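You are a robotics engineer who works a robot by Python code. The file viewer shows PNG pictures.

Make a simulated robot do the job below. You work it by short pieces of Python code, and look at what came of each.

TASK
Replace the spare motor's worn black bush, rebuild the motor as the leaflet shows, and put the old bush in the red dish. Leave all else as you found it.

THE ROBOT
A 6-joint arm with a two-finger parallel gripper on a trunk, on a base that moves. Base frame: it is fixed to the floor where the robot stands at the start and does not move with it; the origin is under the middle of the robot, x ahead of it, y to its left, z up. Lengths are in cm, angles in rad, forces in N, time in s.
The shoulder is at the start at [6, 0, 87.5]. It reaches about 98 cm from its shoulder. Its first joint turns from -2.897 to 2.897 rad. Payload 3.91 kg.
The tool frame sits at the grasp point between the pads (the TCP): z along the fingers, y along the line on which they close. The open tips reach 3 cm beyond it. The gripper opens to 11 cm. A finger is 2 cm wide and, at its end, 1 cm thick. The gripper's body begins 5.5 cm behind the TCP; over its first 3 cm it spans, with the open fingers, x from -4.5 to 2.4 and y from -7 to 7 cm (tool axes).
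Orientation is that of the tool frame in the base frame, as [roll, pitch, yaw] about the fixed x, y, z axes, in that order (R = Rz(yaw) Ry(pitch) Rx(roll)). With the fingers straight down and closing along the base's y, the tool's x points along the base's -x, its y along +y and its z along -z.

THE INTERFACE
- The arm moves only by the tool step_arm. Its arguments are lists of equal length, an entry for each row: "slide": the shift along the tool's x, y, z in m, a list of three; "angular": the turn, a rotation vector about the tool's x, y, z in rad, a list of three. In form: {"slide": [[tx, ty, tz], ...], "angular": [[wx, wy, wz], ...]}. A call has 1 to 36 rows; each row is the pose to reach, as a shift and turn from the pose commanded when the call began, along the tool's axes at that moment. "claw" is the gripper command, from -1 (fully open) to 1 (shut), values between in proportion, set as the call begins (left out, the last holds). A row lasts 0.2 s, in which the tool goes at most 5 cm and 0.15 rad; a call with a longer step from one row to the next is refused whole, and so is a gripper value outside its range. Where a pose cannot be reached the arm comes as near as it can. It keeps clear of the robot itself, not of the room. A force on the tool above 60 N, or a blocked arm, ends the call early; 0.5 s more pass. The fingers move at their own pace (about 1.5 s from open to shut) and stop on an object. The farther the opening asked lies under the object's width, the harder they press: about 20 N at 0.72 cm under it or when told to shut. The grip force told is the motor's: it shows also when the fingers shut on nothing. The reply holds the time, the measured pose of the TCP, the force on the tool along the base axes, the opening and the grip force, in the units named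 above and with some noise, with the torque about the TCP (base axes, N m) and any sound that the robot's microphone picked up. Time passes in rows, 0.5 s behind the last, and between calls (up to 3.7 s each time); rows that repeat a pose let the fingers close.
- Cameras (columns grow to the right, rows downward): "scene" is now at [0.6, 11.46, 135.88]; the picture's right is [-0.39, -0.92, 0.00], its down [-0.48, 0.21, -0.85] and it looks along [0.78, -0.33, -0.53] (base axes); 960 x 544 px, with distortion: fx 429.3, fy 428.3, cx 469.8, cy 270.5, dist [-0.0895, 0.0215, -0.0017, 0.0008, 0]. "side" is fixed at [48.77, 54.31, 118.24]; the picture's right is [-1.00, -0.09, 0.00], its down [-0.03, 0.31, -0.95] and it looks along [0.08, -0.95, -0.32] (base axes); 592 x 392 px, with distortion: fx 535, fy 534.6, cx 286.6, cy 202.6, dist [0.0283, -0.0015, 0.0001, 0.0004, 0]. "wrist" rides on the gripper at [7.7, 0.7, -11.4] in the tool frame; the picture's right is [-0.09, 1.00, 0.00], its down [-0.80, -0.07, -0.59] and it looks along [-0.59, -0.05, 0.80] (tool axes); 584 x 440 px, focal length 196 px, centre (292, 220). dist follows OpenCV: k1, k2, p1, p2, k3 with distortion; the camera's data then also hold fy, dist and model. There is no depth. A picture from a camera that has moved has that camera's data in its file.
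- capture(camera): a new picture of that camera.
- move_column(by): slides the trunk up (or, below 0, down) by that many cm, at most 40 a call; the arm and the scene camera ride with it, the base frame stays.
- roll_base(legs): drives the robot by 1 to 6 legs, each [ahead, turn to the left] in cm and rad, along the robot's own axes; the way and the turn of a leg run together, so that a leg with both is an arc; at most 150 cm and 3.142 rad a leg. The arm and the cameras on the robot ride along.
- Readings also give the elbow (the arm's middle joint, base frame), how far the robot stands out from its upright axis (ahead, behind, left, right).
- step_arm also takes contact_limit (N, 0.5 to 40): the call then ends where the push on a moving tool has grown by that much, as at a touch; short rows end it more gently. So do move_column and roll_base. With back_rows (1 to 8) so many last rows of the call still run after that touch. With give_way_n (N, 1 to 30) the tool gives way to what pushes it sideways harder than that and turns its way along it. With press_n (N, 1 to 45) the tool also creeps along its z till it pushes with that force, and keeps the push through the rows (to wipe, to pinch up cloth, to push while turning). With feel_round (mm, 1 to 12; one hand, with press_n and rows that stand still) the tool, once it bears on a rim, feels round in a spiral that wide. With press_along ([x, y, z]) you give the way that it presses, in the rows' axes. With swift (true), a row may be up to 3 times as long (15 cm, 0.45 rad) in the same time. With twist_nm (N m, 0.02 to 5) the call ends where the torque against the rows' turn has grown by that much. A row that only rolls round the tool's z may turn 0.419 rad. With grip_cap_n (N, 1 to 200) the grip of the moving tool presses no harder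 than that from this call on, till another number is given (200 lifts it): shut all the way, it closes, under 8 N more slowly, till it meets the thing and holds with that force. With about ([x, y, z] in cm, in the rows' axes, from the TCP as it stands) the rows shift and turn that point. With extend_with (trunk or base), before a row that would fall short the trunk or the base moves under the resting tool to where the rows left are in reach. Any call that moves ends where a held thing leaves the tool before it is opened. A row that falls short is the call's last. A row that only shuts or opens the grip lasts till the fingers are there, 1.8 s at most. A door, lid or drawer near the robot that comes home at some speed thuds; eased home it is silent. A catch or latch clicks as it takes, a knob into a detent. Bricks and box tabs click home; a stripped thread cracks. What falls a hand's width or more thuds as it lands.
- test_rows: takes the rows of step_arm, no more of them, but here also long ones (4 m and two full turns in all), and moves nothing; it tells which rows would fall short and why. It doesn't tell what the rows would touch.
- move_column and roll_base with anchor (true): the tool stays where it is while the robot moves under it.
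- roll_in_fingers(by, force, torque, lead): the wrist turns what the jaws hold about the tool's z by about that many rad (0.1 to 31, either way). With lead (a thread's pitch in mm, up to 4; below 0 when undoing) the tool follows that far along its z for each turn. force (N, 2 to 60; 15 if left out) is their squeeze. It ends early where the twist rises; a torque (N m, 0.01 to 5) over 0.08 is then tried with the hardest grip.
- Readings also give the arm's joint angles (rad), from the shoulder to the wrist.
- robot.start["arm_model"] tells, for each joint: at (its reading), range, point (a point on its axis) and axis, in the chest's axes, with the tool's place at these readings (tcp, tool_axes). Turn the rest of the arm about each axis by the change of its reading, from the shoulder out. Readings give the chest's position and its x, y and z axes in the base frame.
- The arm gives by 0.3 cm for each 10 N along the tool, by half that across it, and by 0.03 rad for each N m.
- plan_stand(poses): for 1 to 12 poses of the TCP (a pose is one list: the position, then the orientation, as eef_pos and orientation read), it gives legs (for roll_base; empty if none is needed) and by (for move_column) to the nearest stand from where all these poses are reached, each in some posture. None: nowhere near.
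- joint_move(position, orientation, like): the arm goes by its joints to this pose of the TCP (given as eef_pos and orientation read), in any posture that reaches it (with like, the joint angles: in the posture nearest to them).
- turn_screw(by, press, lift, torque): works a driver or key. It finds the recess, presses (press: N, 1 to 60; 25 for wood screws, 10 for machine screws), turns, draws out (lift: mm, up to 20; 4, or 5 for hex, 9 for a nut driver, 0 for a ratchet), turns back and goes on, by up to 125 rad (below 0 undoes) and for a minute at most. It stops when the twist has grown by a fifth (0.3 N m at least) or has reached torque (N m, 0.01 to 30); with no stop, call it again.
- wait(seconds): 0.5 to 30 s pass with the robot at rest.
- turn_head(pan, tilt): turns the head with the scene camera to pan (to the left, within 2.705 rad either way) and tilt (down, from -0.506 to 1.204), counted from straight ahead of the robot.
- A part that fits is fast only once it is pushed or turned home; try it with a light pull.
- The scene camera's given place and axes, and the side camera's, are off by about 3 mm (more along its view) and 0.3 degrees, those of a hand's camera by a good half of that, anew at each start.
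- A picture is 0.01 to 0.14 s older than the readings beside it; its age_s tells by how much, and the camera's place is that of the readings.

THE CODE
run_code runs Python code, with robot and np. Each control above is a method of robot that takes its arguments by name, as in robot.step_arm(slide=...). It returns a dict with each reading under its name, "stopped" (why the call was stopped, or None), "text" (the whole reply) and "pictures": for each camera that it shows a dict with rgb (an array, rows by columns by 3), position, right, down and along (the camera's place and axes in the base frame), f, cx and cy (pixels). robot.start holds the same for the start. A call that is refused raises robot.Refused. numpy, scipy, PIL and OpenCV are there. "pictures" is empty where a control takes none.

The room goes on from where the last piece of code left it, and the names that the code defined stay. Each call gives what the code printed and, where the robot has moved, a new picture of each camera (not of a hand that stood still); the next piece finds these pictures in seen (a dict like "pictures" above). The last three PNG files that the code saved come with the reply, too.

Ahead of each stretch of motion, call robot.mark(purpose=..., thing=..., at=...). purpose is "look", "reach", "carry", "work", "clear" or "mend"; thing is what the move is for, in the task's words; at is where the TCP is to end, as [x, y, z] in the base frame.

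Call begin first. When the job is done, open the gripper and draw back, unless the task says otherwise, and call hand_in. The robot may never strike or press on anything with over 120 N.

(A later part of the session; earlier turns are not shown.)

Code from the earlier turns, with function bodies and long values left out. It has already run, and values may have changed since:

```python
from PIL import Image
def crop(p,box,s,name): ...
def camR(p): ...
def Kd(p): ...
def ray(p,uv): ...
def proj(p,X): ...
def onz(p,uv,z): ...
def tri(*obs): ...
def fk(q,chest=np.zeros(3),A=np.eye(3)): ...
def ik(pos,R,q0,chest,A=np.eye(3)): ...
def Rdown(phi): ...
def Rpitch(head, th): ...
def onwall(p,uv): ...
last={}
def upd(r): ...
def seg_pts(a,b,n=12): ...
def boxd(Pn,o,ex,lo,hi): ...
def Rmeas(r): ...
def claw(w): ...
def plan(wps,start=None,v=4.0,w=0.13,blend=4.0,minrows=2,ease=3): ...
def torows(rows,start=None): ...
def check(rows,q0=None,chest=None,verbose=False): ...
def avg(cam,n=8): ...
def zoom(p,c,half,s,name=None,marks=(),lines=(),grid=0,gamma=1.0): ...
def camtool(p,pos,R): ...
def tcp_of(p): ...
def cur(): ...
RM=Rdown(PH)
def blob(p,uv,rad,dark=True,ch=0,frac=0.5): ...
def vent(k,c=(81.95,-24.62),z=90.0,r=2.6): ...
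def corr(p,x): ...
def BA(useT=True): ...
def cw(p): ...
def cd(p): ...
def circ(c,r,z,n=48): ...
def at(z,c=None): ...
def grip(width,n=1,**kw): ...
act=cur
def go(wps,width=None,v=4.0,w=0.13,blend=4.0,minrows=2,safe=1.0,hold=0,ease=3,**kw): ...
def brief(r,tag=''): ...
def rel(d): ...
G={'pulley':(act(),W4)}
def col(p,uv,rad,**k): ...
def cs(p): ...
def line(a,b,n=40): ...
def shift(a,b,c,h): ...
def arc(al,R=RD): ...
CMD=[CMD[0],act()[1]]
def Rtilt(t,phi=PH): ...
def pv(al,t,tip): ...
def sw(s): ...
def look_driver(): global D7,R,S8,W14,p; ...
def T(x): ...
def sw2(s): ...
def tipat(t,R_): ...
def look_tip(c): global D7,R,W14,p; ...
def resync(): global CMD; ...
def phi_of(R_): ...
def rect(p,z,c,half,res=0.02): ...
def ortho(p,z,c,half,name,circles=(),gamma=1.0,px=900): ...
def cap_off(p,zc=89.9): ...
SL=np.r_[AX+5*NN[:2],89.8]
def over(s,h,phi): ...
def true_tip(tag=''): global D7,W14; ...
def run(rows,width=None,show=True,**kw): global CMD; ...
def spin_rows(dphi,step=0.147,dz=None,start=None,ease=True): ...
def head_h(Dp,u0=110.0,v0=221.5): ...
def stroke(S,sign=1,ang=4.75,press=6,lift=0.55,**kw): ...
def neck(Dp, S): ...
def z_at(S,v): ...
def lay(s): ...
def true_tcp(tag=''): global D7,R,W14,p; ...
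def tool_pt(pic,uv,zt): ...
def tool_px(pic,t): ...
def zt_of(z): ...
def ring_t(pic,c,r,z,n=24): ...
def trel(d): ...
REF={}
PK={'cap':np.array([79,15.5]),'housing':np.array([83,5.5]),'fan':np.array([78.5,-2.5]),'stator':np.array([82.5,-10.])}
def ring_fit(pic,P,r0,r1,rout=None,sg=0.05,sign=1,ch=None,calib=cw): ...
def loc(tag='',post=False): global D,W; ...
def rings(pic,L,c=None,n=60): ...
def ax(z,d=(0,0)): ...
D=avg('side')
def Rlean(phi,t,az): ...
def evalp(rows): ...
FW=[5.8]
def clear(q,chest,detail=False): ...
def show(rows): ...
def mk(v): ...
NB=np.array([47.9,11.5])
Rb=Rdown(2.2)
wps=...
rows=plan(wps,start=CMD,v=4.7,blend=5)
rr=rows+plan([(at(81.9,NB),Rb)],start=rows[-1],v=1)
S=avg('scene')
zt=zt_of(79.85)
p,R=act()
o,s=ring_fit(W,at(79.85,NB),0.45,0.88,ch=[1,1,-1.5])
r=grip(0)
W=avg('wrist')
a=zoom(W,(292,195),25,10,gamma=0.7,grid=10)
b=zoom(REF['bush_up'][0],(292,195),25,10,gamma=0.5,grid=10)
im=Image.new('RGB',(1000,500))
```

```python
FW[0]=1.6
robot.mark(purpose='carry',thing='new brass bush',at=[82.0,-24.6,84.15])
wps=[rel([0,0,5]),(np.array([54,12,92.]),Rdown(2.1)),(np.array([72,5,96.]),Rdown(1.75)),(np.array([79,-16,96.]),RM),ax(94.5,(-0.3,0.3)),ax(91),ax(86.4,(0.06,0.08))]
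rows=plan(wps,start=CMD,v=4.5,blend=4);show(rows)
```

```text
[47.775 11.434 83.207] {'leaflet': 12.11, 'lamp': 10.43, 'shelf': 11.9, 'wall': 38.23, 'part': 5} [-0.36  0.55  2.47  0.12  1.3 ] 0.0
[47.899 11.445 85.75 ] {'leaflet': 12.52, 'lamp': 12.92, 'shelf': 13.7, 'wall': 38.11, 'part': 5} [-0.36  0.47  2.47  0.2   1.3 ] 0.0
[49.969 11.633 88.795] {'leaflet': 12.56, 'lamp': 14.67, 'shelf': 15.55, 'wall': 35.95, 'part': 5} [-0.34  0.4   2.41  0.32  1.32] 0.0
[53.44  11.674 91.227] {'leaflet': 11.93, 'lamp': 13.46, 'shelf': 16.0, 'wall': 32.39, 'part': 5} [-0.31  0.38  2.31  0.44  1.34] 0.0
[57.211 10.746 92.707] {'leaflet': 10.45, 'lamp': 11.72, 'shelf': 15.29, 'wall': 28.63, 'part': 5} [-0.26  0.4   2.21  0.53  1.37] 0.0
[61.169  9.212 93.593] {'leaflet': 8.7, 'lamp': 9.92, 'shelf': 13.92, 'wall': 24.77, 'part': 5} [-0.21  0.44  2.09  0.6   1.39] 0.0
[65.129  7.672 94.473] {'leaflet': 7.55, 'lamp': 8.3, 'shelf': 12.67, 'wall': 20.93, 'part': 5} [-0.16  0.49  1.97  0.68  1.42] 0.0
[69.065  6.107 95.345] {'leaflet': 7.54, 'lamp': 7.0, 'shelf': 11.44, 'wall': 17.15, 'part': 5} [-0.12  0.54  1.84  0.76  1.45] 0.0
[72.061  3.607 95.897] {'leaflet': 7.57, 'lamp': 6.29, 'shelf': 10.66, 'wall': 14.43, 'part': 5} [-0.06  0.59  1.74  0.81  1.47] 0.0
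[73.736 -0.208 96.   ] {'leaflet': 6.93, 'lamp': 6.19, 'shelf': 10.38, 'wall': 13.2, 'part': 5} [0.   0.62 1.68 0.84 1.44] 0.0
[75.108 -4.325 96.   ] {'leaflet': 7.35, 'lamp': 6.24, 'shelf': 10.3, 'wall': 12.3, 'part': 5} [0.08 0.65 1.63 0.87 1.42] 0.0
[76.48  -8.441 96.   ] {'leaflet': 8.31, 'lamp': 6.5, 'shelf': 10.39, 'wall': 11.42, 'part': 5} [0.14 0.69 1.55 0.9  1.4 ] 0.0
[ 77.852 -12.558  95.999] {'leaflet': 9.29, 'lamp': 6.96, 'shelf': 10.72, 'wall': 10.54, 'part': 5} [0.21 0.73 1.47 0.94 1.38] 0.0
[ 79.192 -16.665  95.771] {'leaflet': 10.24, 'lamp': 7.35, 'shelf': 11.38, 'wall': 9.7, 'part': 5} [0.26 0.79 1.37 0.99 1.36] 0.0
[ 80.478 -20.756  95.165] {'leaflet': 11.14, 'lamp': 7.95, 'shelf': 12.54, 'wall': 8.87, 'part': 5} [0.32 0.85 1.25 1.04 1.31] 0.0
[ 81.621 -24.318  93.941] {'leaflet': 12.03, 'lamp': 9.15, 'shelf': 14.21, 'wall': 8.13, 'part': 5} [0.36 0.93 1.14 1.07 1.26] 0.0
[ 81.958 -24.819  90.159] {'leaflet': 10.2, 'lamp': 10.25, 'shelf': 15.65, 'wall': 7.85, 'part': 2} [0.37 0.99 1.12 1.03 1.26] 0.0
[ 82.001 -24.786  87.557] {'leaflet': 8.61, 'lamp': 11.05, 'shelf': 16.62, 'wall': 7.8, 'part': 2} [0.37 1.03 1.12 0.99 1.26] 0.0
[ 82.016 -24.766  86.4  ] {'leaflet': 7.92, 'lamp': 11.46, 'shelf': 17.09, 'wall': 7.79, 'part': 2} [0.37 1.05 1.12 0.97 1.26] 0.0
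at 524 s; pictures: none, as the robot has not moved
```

```python
r=run(rows)
t=loc();p,R=act()
def held_ring(pic,zt,r0,r1,g=(0,0),**k):
    p_,R_=tcp_of(pic);P=p_+R_@np.array([g[0],g[1],zt]);o,s=ring_fit(pic,P,r0,r1,**k);return (R_.T@(P+np.r_[o,0]-p_))[:2],s
hb,s=held_ring(W,2.1,0.45,0.88,ch=[1,1,-1.5]);print('bush in tool',hb,s)
Wb=REF['bush_up'][0]
print('postL now',ring_fit(W,np.r_[SL[:2],89.0],0,0.22,0.4,sign=-1),'then',ring_fit(Wb,np.r_[SL[:2],89.0],0,0.22,0.4,sign=-1),REF['bush_up'][2],tcp_of(Wb)[0],p)
zt=zt_of(80.9)
zoom(W,(292,182),26,18,'w.png',gamma=0.7,grid=10,lines=[ring_t(W,hb,0.95,zt,40),ring_t(W,hb,1.35,zt,40),ring_t(W,hb,0.88,2.1,30)])
zoom(D,(127,252),25,18,'d.png',grid=10,gamma=0.8)
```

```text
time_s: 527.7 | eef_pos: [82.25, -24.51, 86.52] | orientation: [3.142, 0.002, 1.516] | force: [-0.3, 0.5, 0.0] | moment: [0.01, 0.0, 0.02] | grip_width: 1.69 | grip_force: 20.0 | chest position: [11.46, 0.06, 107.84]
   act [ 82.16  -24.534  86.314] act-cmd [ 0.144  0.232 -0.086] [-0.002 -0.001  0.002]
 tcp [ 82.151 -24.619  86.314] off [0.009 0.085] 0.906 cmd [ 82.016 -24.766  86.4  ]
bush in tool [-0.037  0.017] 0.857
postL now (array([0.011, 0.131]), np.float64(0.834)) then (array([0.008, 0.082]), np.float64(0.84)) [ 81.865 -24.649  86.409] [ 81.844 -24.583  86.409] [ 82.16  -24.534  86.314]
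w.png origin 266 156 scale 18
d.png origin 102 227 scale 18
at 528 s; pictures: scene, wrist, side, w.png, d.png
```

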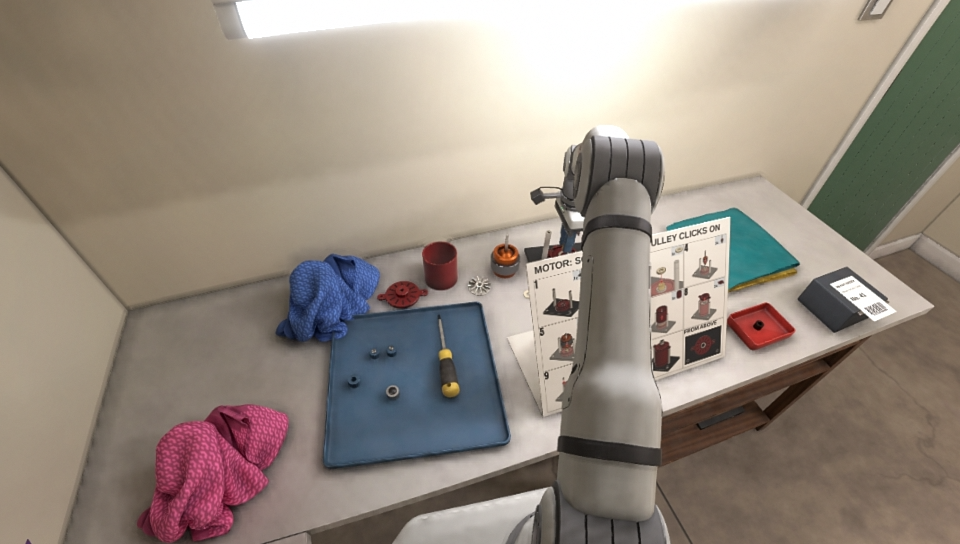

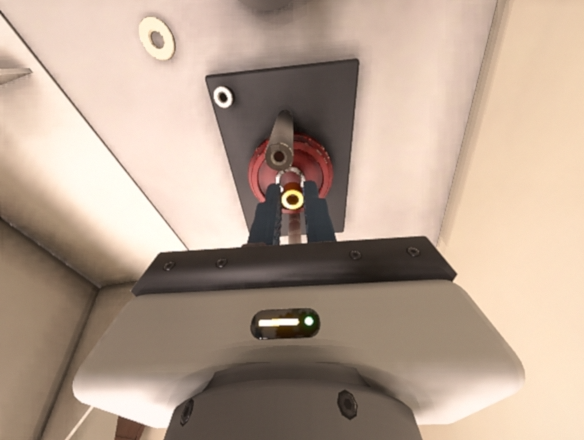

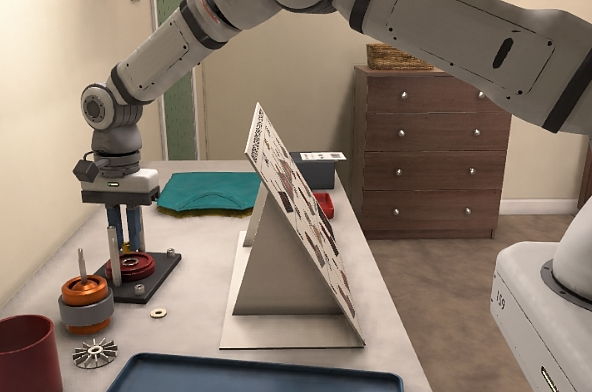

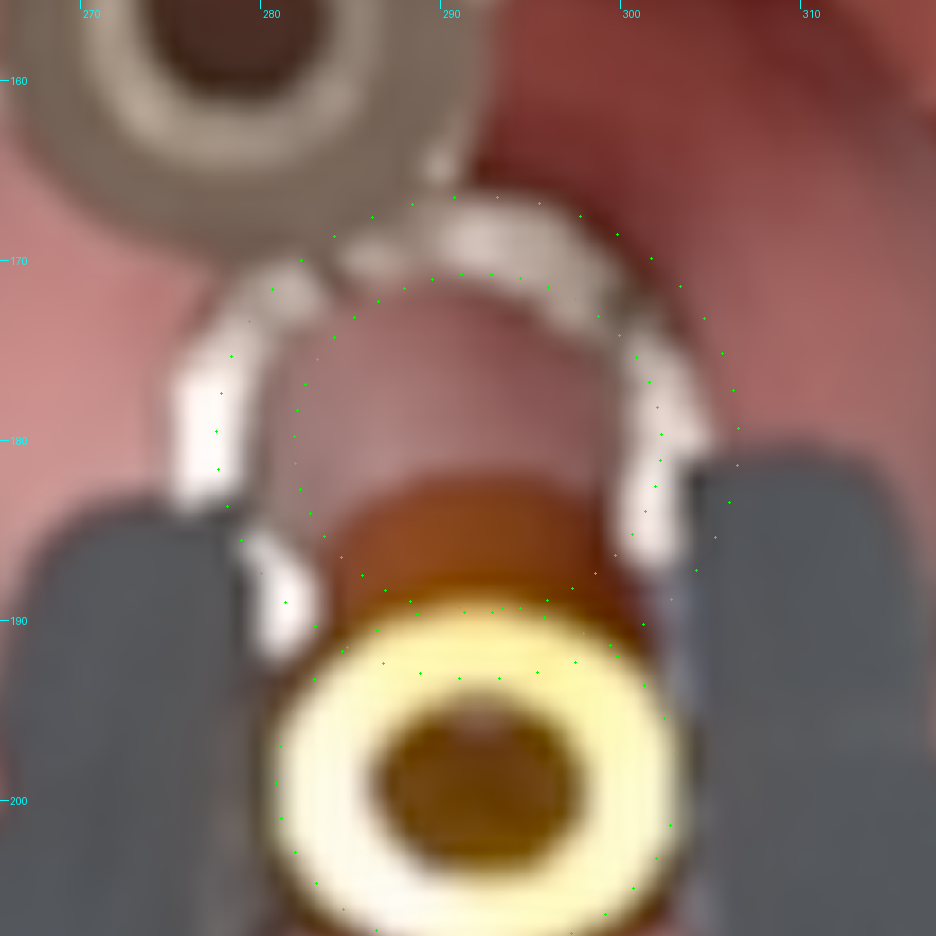

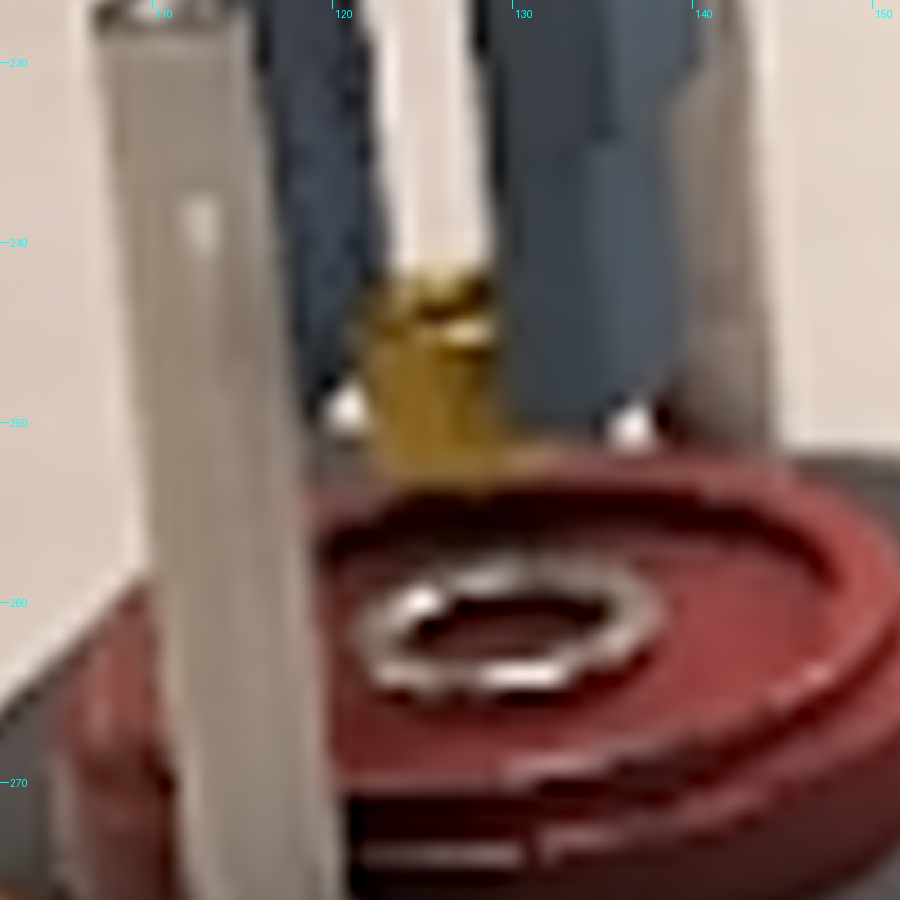

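```python
r=go([(np.array([82.03,-24.79,84.85]),RM)],v=0.4,ease=2,contact_limit=3)
t=loc();p,R=act()
print('postL',ring_fit(W,np.r_[SL[:2],89.0],0,0.22,0.4,sign=-1))
zt=zt_of(80.9)
zoom(W,(292,186),26,18,'w.png',gamma=0.7,grid=10,lines=[ring_t(W,hb,0.95,zt,40),ring_t(W,hb,1.35,zt,40),ring_t(W,hb,0.88,2.1,30)])
zoom(D,(127,255),20,22,'d.png',grid=10,gamma=0.8,lines=rings(cd(D),[(0.88,82.7),(0.88,81.2)],n=24))
```

```text
{'leaflet': 6.99, 'lamp': 11.49, 'shelf': 17.12, 'wall': 7.77, 'err': 0.0, 'dq': 0.01, 'q4max': 1.13, 'q7': (1.26, 1.26), 'n': 6}
 time_s: 529.6 | eef_pos: [81.9, -24.78, 84.92] | orientation: [-3.14, 0.0, 1.516] | force: [1.0, -0.1, 0.2] | moment: [-0.02, 0.0, -0.03] | grip_width: 1.69 | grip_force: 20.3 | chest position: [11.46, 0.07, 107.84]
   act [ 81.882 -24.837  84.835] act-cmd [-0.148 -0.047 -0.015] [-0.003  0.001  0.001]
 tcp [ 81.99  -24.734  84.835] off [-0.108 -0.103] 0.897 cmd [ 82.03 -24.79  84.85]
postL (array([-0.071, -0.067]), np.float64(0.85))
w.png origin 266 160 scale 18
d.png origin 107 235 scale 22
at 530 s; pictures: scene, wrist, side, w.png, d.png
```

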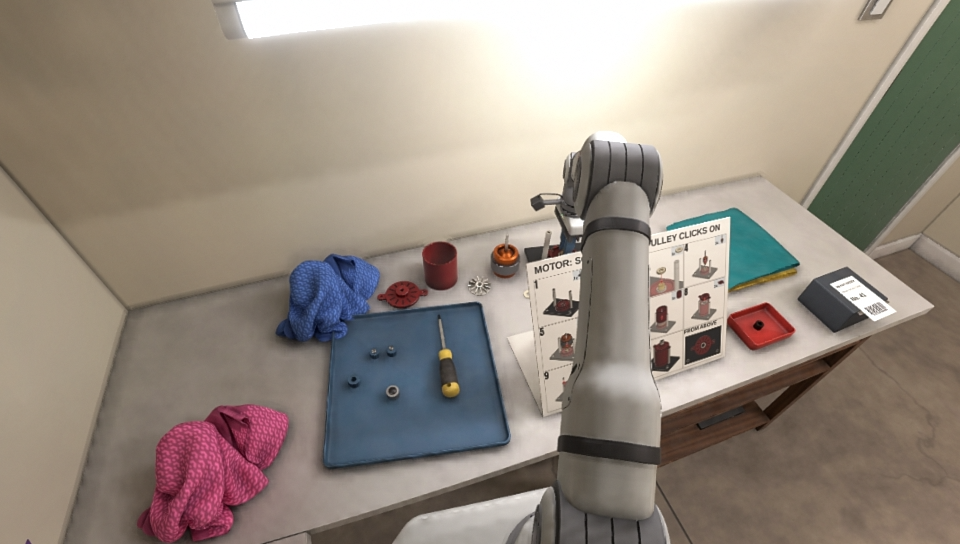

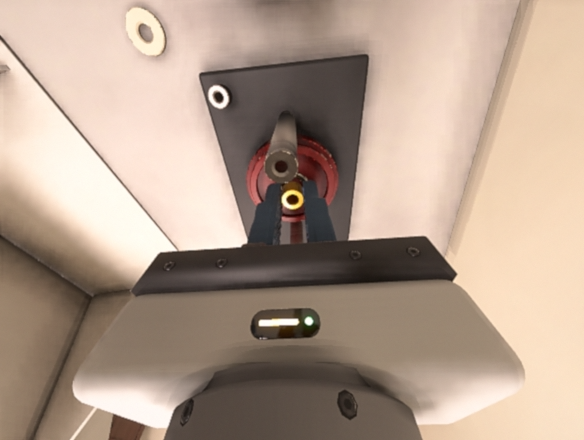

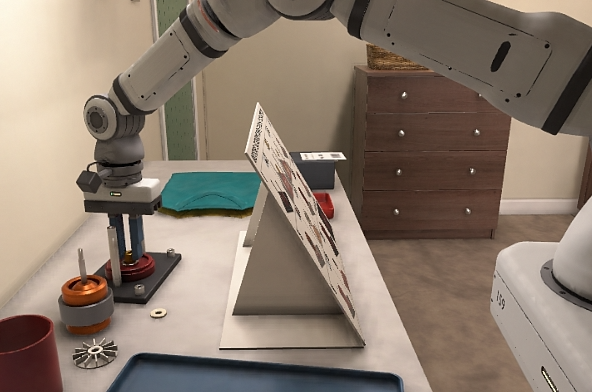

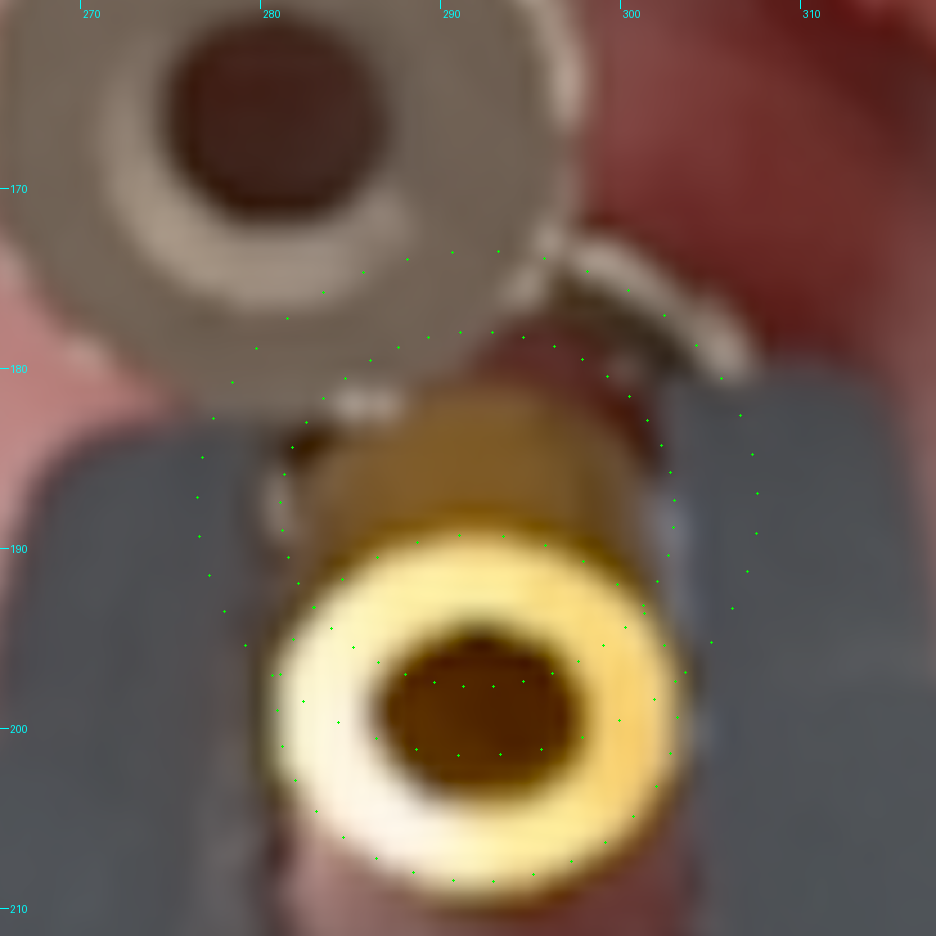

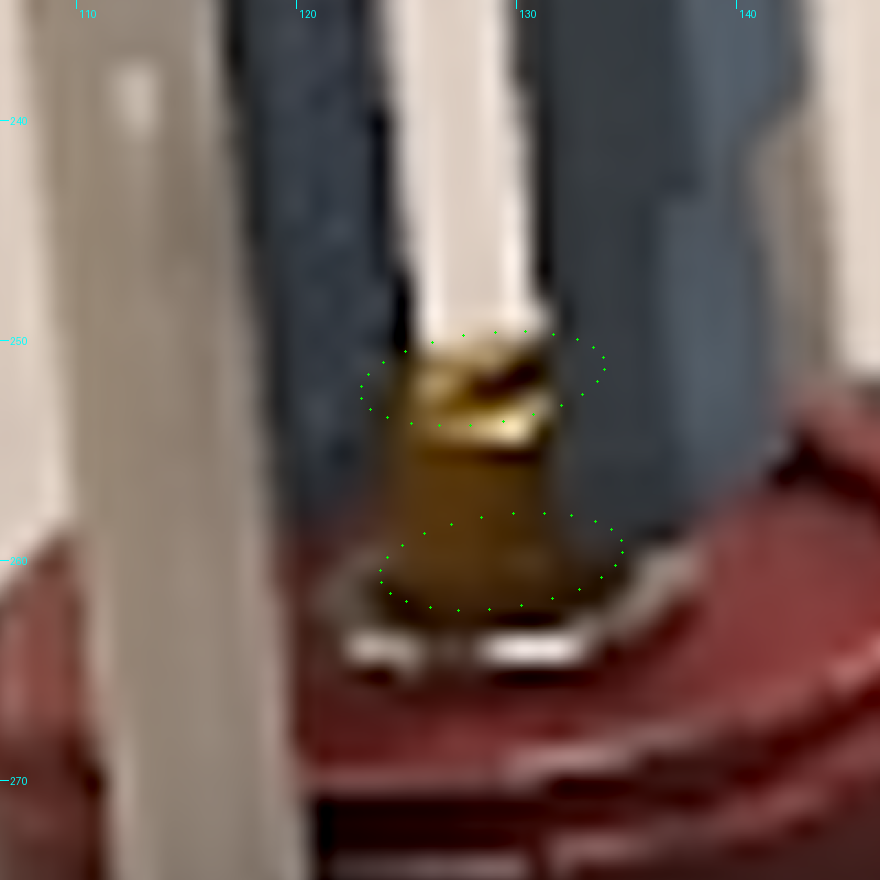

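```python
r=go([rel([-0.02,0.14,-0.1]),rel([-0.02,0.14,-1.0])],v=0.12,ease=1,blend=0.05,contact_limit=4)
t=loc();p,R=act()
print('postL',ring_fit(W,np.r_[SL[:2],89.0],0,0.22,0.4,sign=-1),'bush',held_ring(W,2.1,0.45,0.88,ch=[1,1,-1.5]))
a=zoom(W,(292,188),25,10,gamma=0.7,grid=10);b=zoom(REF['bush_grip'][0],(292,188),25,10,gamma=0.5,grid=10)
im=Image.new('RGB',(1000,1000));im.paste(a,(0,0));im.paste(b,(500,0))
a=zoom(D,(128,256),16.7,15,gamma=0.7,grid=10);b=zoom(REF['bush_grip'][1],(128,256),16.7,15,gamma=0.6,grid=10)
im.paste(a,(0,500));im.paste(b,(500,500));im.save('w.png')
```

```text
{'leaflet': 6.41, 'lamp': 12.06, 'shelf': 17.76, 'wall': 7.78, 'err': 0.0, 'dq': 0.0, 'q4max': 1.13, 'q7': (1.26, 1.26), 'n': 10}
 time_s: 532.0 | eef_pos: [81.93, -24.46, 84.23] | orientation: [-3.14, 0.002, 1.516] | force: [-1.1, -0.4, 1.4] | moment: [-0.05, 0.0, -0.01] | grip_width: 1.69 | grip_force: 20.3 | chest position: [11.44, 0.07, 107.84] | stopped in row 9: the force on the tool changed by as much as was asked; the commanded pose now lies on the row's line, as far along as the tool got
   act [ 81.952 -24.396  84.247] act-cmd [-0.058  0.254  0.397] [-0.001 -0.001  0.003]
   cmd on line [ 82.01  -24.65   84.238]
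 tcp [ 82.043 -24.46   84.247] off [-0.091  0.064] 0.88 cmd [ 82.01  -24.65   84.238]
postL (array([-0.074,  0.116]), np.float64(0.821)) bush (array([-0.082,  0.028]), np.float64(0.843))
at 532 s; pictures: scene, wrist, side, w.png
```

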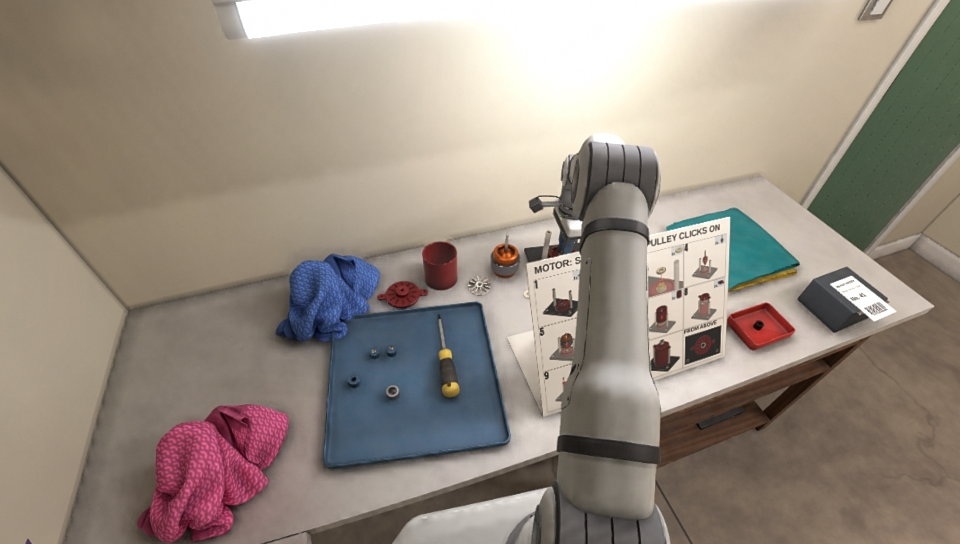

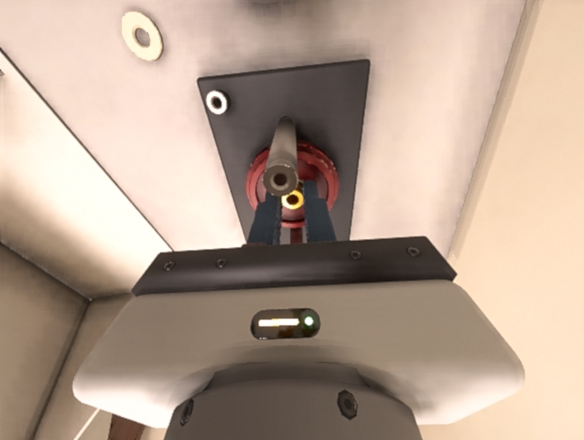

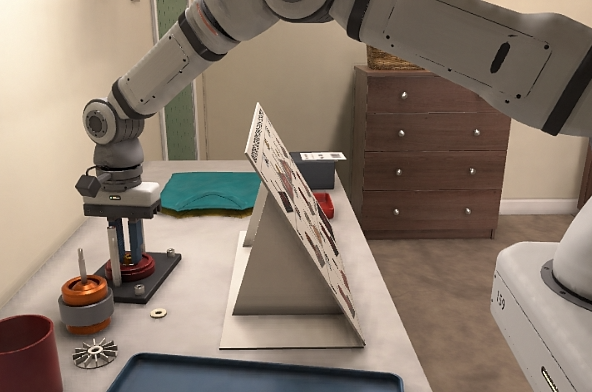

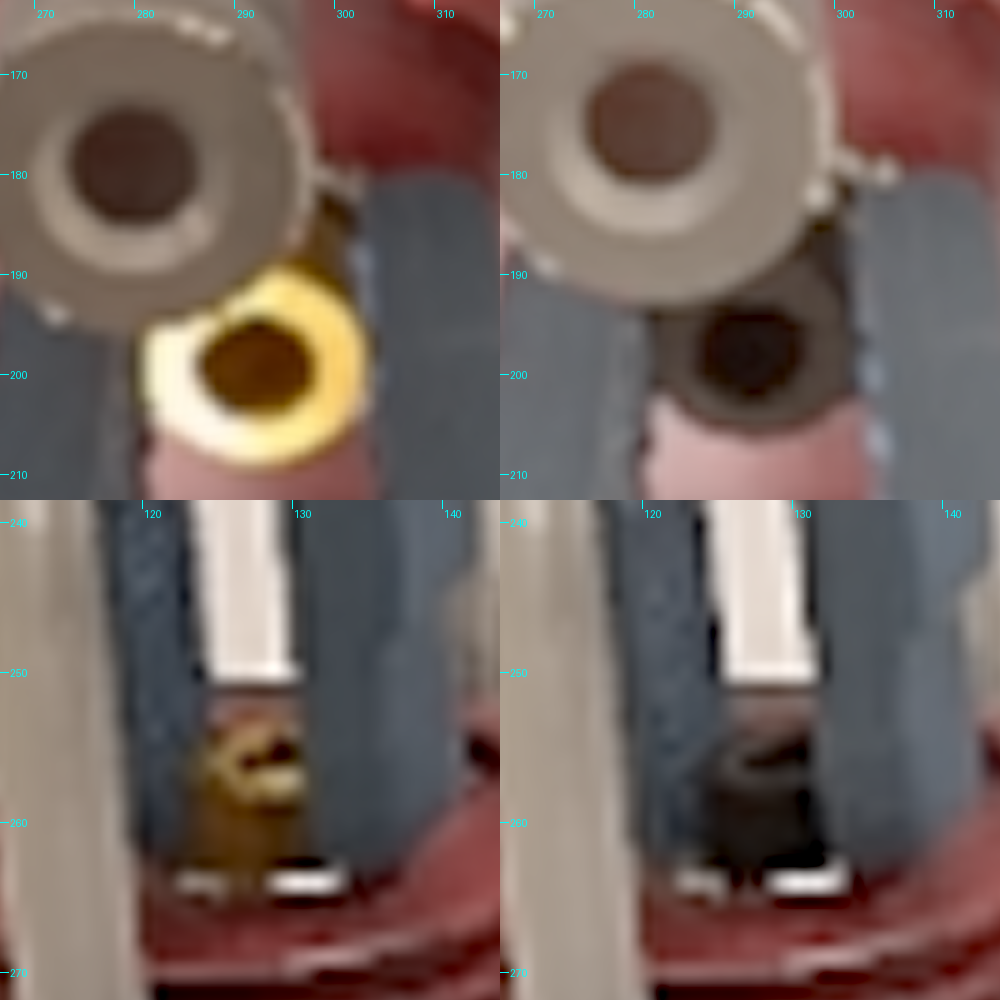

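```python
robot.mark(purpose='work',thing='new brass bush',at=[82.0,-24.6,84.1])
r=go([rel([-0.05,-0.09,-0.02]),rel([-0.05,-0.09,-0.35])],v=0.08,ease=1,blend=0.02,contact_limit=6)
t=loc()
robot.mark(purpose='clear',thing='new brass bush',at=[82.0,-24.6,88])
grip(2.6)
t=loc()
a=zoom(W,(292,188),25,10,gamma=0.7,grid=10);b=zoom(REF['bush_grip'][0],(292,188),25,10,gamma=0.5,grid=10)
im=Image.new('RGB',(1000,1000));im.paste(a,(0,0));im.paste(b,(500,0))
a=zoom(D,(128,256),16.7,15,gamma=0.7,grid=10);b=zoom(REF['bush_hover'][1],(128,256),16.7,15,gamma=0.6,grid=10)
im.paste(a,(0,500));im.paste(b,(500,500));im.save('w.png')
```

```text
{'leaflet': 6.41, 'lamp': 12.29, 'shelf': 18.02, 'wall': 7.8, 'err': 0.0, 'dq': 0.0, 'q4max': 1.12, 'q7': (1.26, 1.26), 'n': 7}
 time_s: 534.0 | eef_pos: [82.15, -24.52, 84.27] | orientation: [-3.14, 0.0, 1.516] | force: [1.0, 0.6, 2.0] | moment: [0.0, 0.03, 0.0] | grip_width: 1.69 | grip_force: 20.5 | chest position: [11.44, 0.07, 107.84] | stopped in row 7: the force on the tool changed by as much as was asked; the commanded pose now lies on the row's line, as far along as the tool got
   act [ 81.905 -24.591  84.12 ] act-cmd [-0.055  0.149  0.232] [-0.003 -0.001 -0.   ]
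   cmd on line [ 82.01  -24.65   84.238]
 tcp [ 81.938 -24.558  84.12 ] off [-0.032 -0.033] 0.871 cmd [ 82.01  -24.65   84.238]
 time_s: 534.8 | eef_pos: [82.18, -24.52, 84.23] | orientation: [-3.14, 0.0, 1.516] | force: [-0.8, -0.1, 0.1] | mean force: [0.02, 0.17, 0.39] | moment: [-0.01, 0.0, 0.04] | grip_width: 2.6 | grip_force: 0.1 | chest position: [11.46, 0.07, 107.84]
   at [ 81.93  -24.591  84.08 ]
 tcp [ 81.953 -24.558  84.08 ] off [-0.023 -0.032] 0.872 cmd [ 82.01  -24.65   84.238]
at 535 s; pictures: scene, wrist, side, w.png
```

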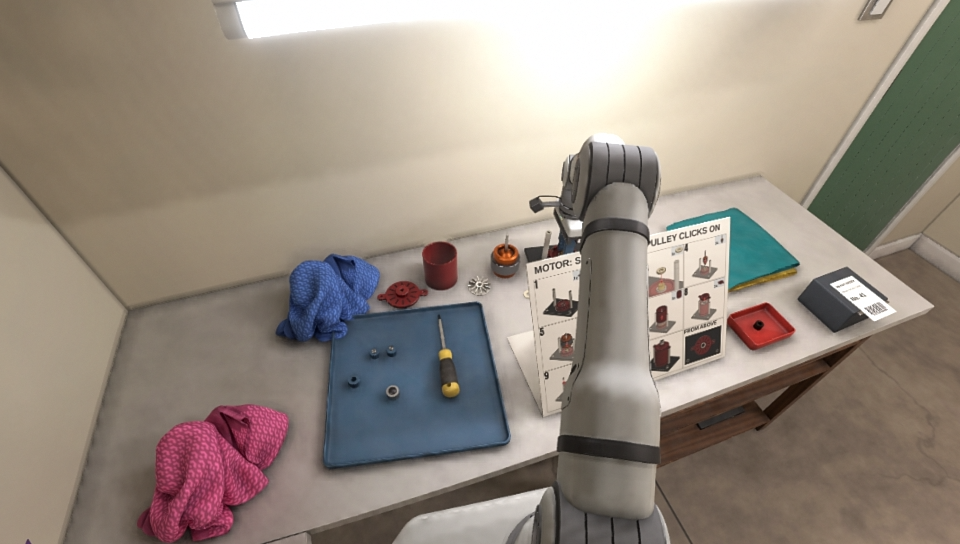

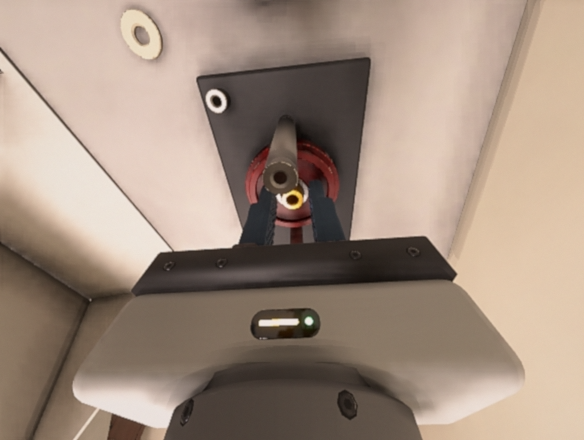

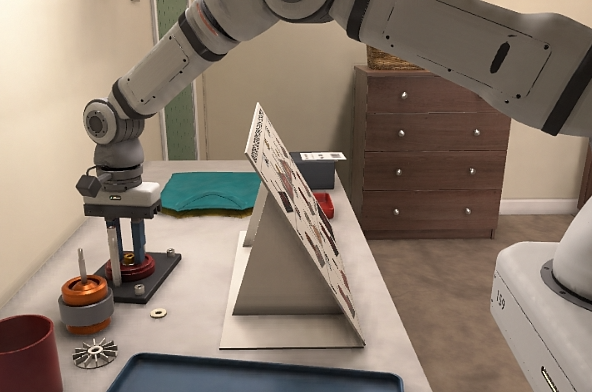

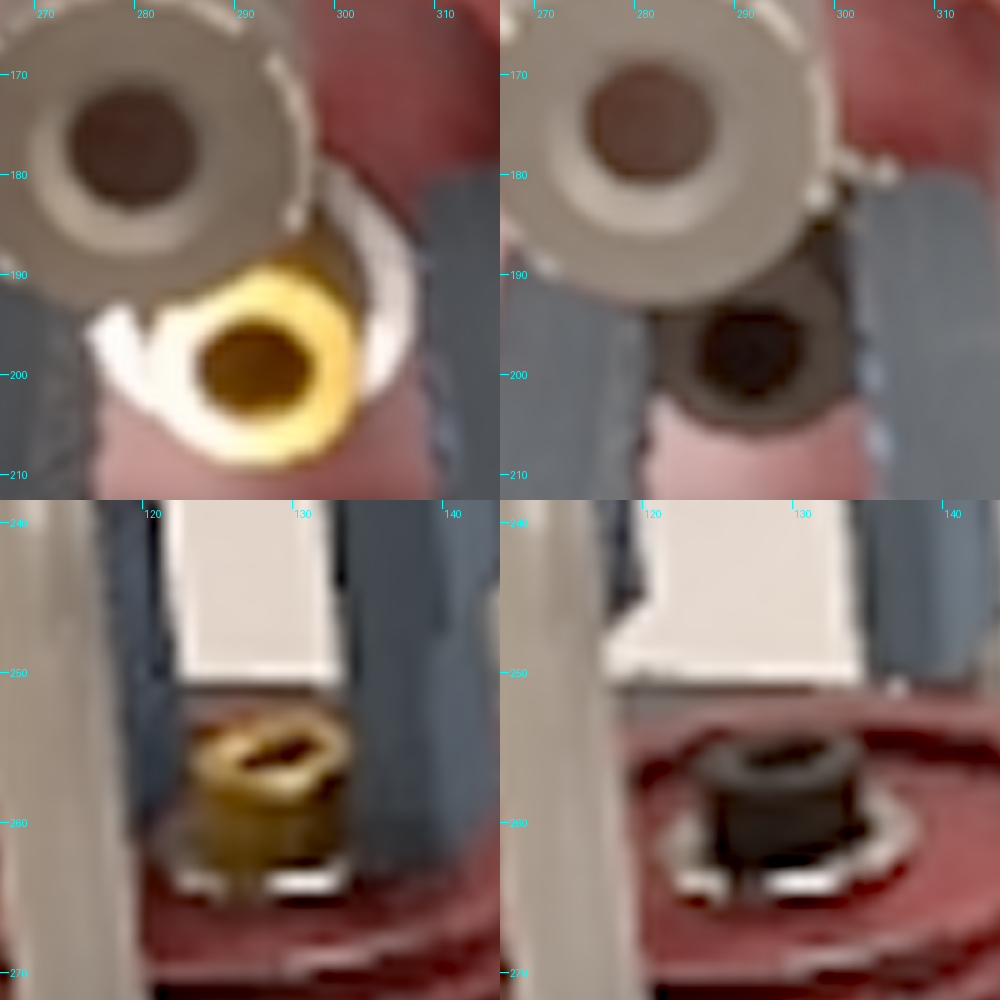

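```python
CMD=[np.array([81.96,-24.74,84.12]),RM]
robot.mark(purpose='reach',thing='washer',at=[73.8,-13.2,81.0])
r=go([rel([0,0,4.0]),(np.array([76.0,-22.5,90.5]),RM),(at(88.5,PK['washer']),RM),(at(82.3,PK['washer']),RM)],v=3,blend=2.0,width=3.3)
W=avg('wrist');D=avg('side')
zt=zt_of(78.36);hw,s=held_ring(W,zt,0.42,1.2,ch=[1,1,-2]);print(zt,hw,s)
zoom(W,(292,185),30,15,'w.png',lines=[ring_t(W,hw,1.2,zt,40),ring_t(W,hw,0.42,zt,20)])
a=zoom(D,(128,256),16.7,15,gamma=0.7,grid=10);a.save('d.png')
```

```text
{'leaflet': 4.57, 'lamp': 7.03, 'shelf': 11.16, 'wall': 7.84, 'err': 0.0, 'dq': 0.13, 'q4max': 1.65, 'q7': (1.26, 1.39), 'n': 12}
 time_s: 537.7 | eef_pos: [73.72, -13.36, 82.37] | orientation: [-3.14, 0.0, 1.516] | force: [-0.5, -0.3, 0.2] | moment: [-0.02, 0.01, 0.0] | grip_width: 3.32 | grip_force: 0.0 | chest position: [11.44, 0.07, 107.84]
   act [ 73.791 -13.355  82.354] act-cmd [-0.009 -0.055  0.054] [-0.002 -0.002  0.001]
4.002103910066651 [-0.002 -0.083] 0.978
w.png origin 262 155 scale 15
at 538 s; pictures: scene, wrist, side, w.png, d.png
```

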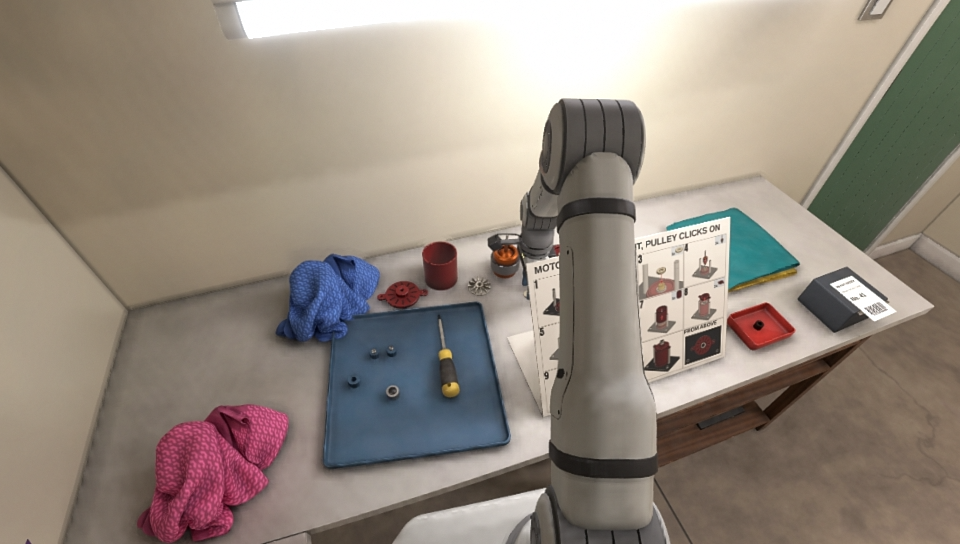

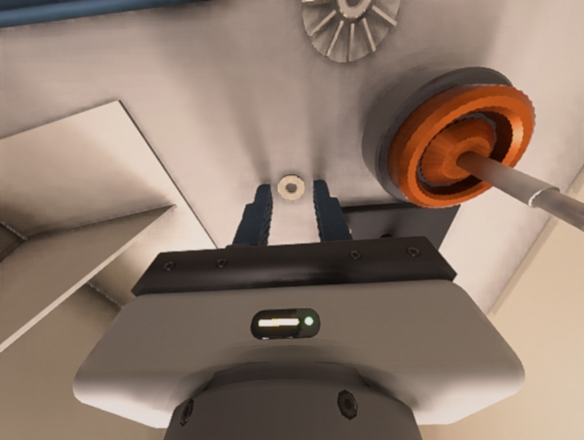

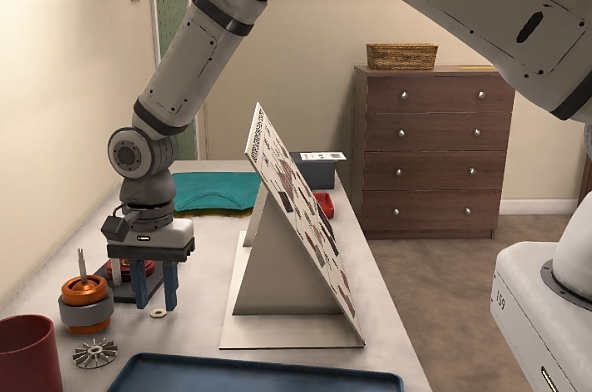

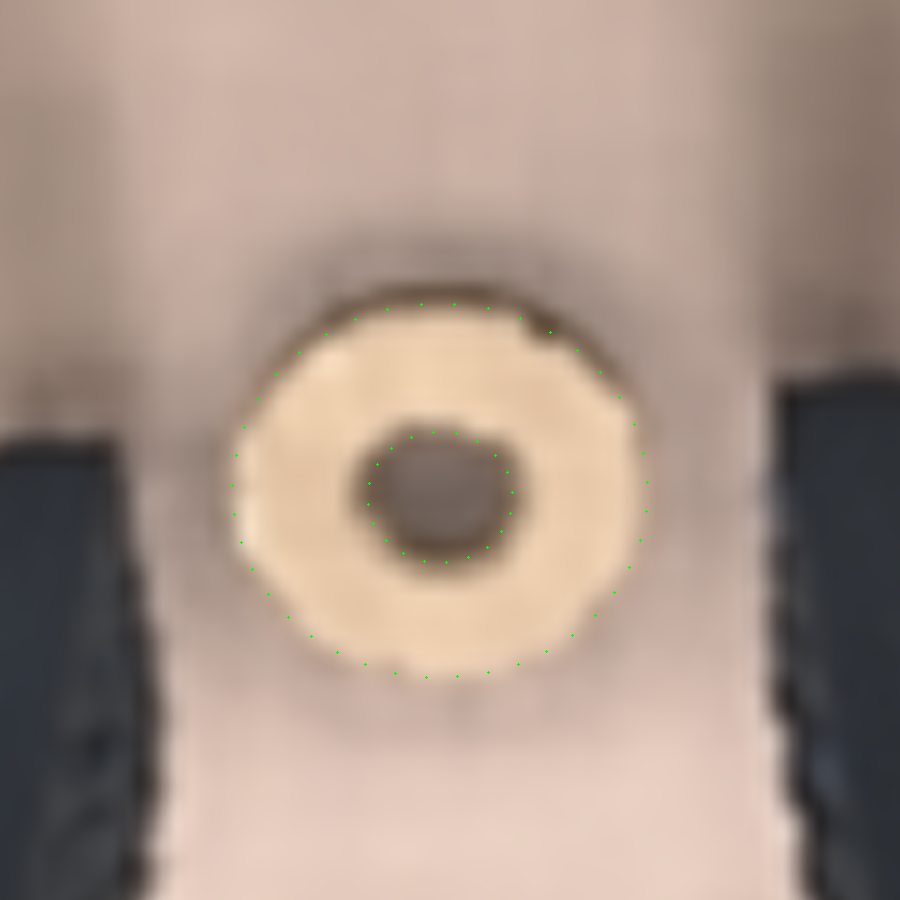

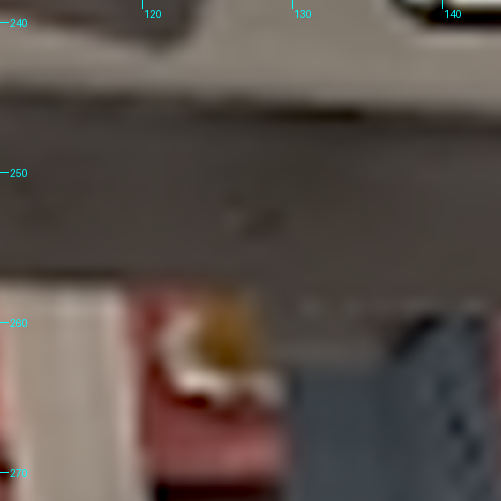

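```python
r=go([rel([-0.07,-0.08,-1.36])],v=0.25,ease=2,width=3.0,contact_limit=2.5)
r=grip(0,grip_cap_n=10)
W=avg('wrist');hw,s=held_ring(W,2.62,0.45,1.18,ch=[1,1,-2]);print(hw,s)
G['washer2']=(act(),W,list(CMD))
a=zoom(W,(292,195),25,10,grid=10);b=zoom(G['washer_park'][1],(292,195),25,10,grid=10)
im=Image.new('RGB',(1000,500));im.paste(a,(0,0));im.paste(b,(500,0));im.save('w.png')
```

```text
{'leaflet': 3.85, 'lamp': 7.34, 'shelf': 12.32, 'wall': 14.7, 'err': 0.0, 'dq': 0.0, 'q4max': 1.64, 'q7': (1.39, 1.39), 'n': 8}
 time_s: 540.1 | eef_pos: [73.8, -13.17, 81.17] | orientation: [-3.14, 0.0, 1.516] | force: [-0.6, 1.5, 0.6] | moment: [0.03, -0.02, 0.04] | grip_width: 3.0 | grip_force: 0.0 | chest position: [11.44, 0.07, 107.84] | stopped in row 8: the force on the tool changed by as much as was asked; the commanded pose now lies on the row's line, as far along as the tool got
   act [ 73.697 -13.344  81.031] act-cmd [-0.033  0.036  0.091] [-0.001  0.    -0.   ]
   cmd on line [ 73.739 -13.37   81.109]
 time_s: 540.8 | eef_pos: [73.75, -13.15, 81.17] | orientation: [-3.14, 0.0, 1.516] | force: [-0.2, 0.4, 1.3] | mean force: [-0.08, 0.05, 0.5] | moment: [0.04, 0.0, -0.01] | grip_width: 2.35 | grip_force: 7.2 | chest position: [11.45, 0.07, 107.84]
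   at [ 73.648 -13.325  81.031]
[0.029 0.018] 0.88
at 541 s; pictures: scene, wrist, side, w.png
```

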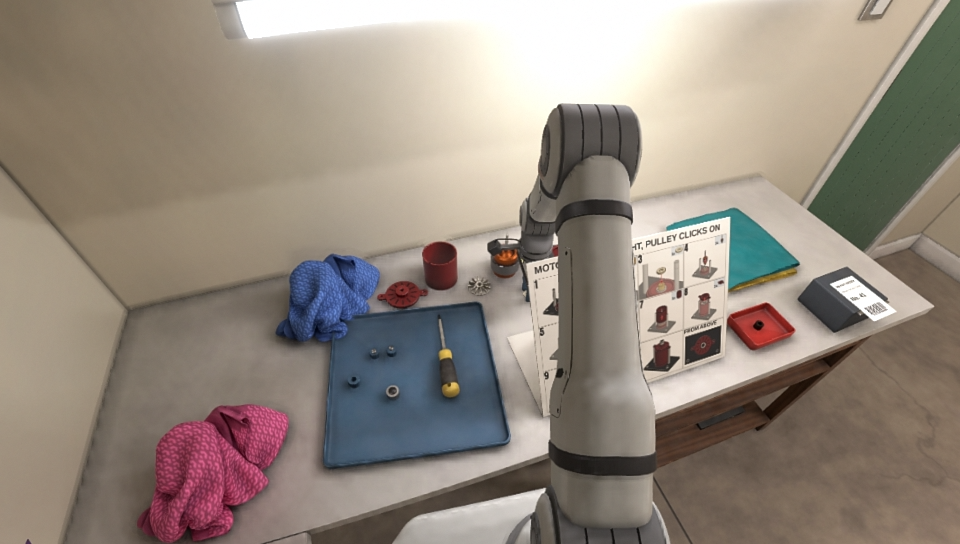

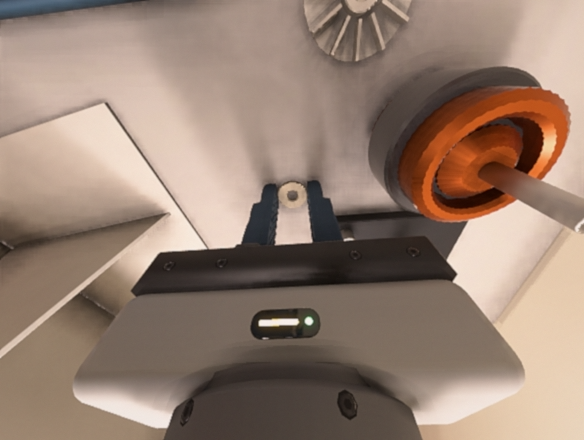

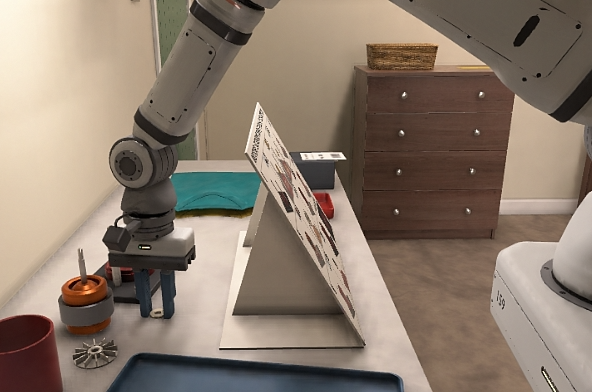

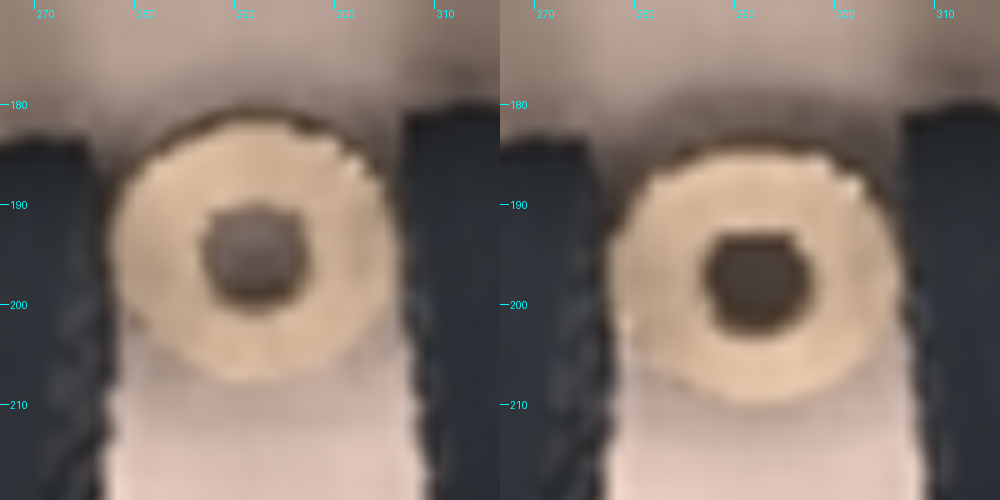

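```python
robot.mark(purpose='carry',thing='washer',at=[82.0,-24.6,85.05])
r=go([rel([0,0,7.4]),(np.array([76.0,-22.8,90.5]),RM),ax(89.5,(0.03,0.05)),ax(86.3,(0.03,0.05))],v=3,blend=2.0)
t=loc();p,R=act()
hw,s=held_ring(W,2.7,0.45,1.18,ch=[1,1,-1]);print('washer in tool',hw,s)
print('postL',ring_fit(W,np.r_[SL[:2],89.0],0,0.22,0.4,sign=-1))
zt=zt_of(82.05)
zoom(W,(292,186),26,18,'w.png',gamma=0.9,grid=10,lines=[ring_t(W,hw,1.18,2.7,40),ring_t(W,hw,0.45,2.7,20),ring_t(W,hw,0.88,zt,30),ring_t(W,hw,1.35,zt_of(80.9),40)])
zoom(D,(127,255),20,22,'d.png',grid=10,gamma=0.8)
```

```text
{'leaflet': 4.33, 'lamp': 7.02, 'shelf': 11.15, 'wall': 7.82, 'err': 0.0, 'dq': 0.14, 'q4max': 1.65, 'q7': (1.25, 1.39), 'n': 12}
 time_s: 543.7 | eef_pos: [81.91, -24.53, 86.15] | orientation: [-3.14, 0.0, 1.516] | force: [-0.8, 0.2, 0.2] | moment: [-0.01, -0.05, -0.02] | grip_width: 2.34 | grip_force: 9.5 | chest position: [11.45, 0.07, 107.84]
   act [ 81.889 -24.606  86.233] act-cmd [-0.097  0.189 -0.067] [-0.    -0.001  0.001]
 tcp [ 81.982 -24.583  86.233] off [-0.092 -0.023] 0.909 cmd [ 81.986 -24.796  86.3  ]
washer in tool [-0.044  0.013] 0.676
postL (array([-0.063, -0.017]), np.float64(0.855))
w.png origin 266 160 scale 18
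d.png origin 107 235 scale 22
at 544 s; pictures: scene, wrist, side, w.png, d.png
```

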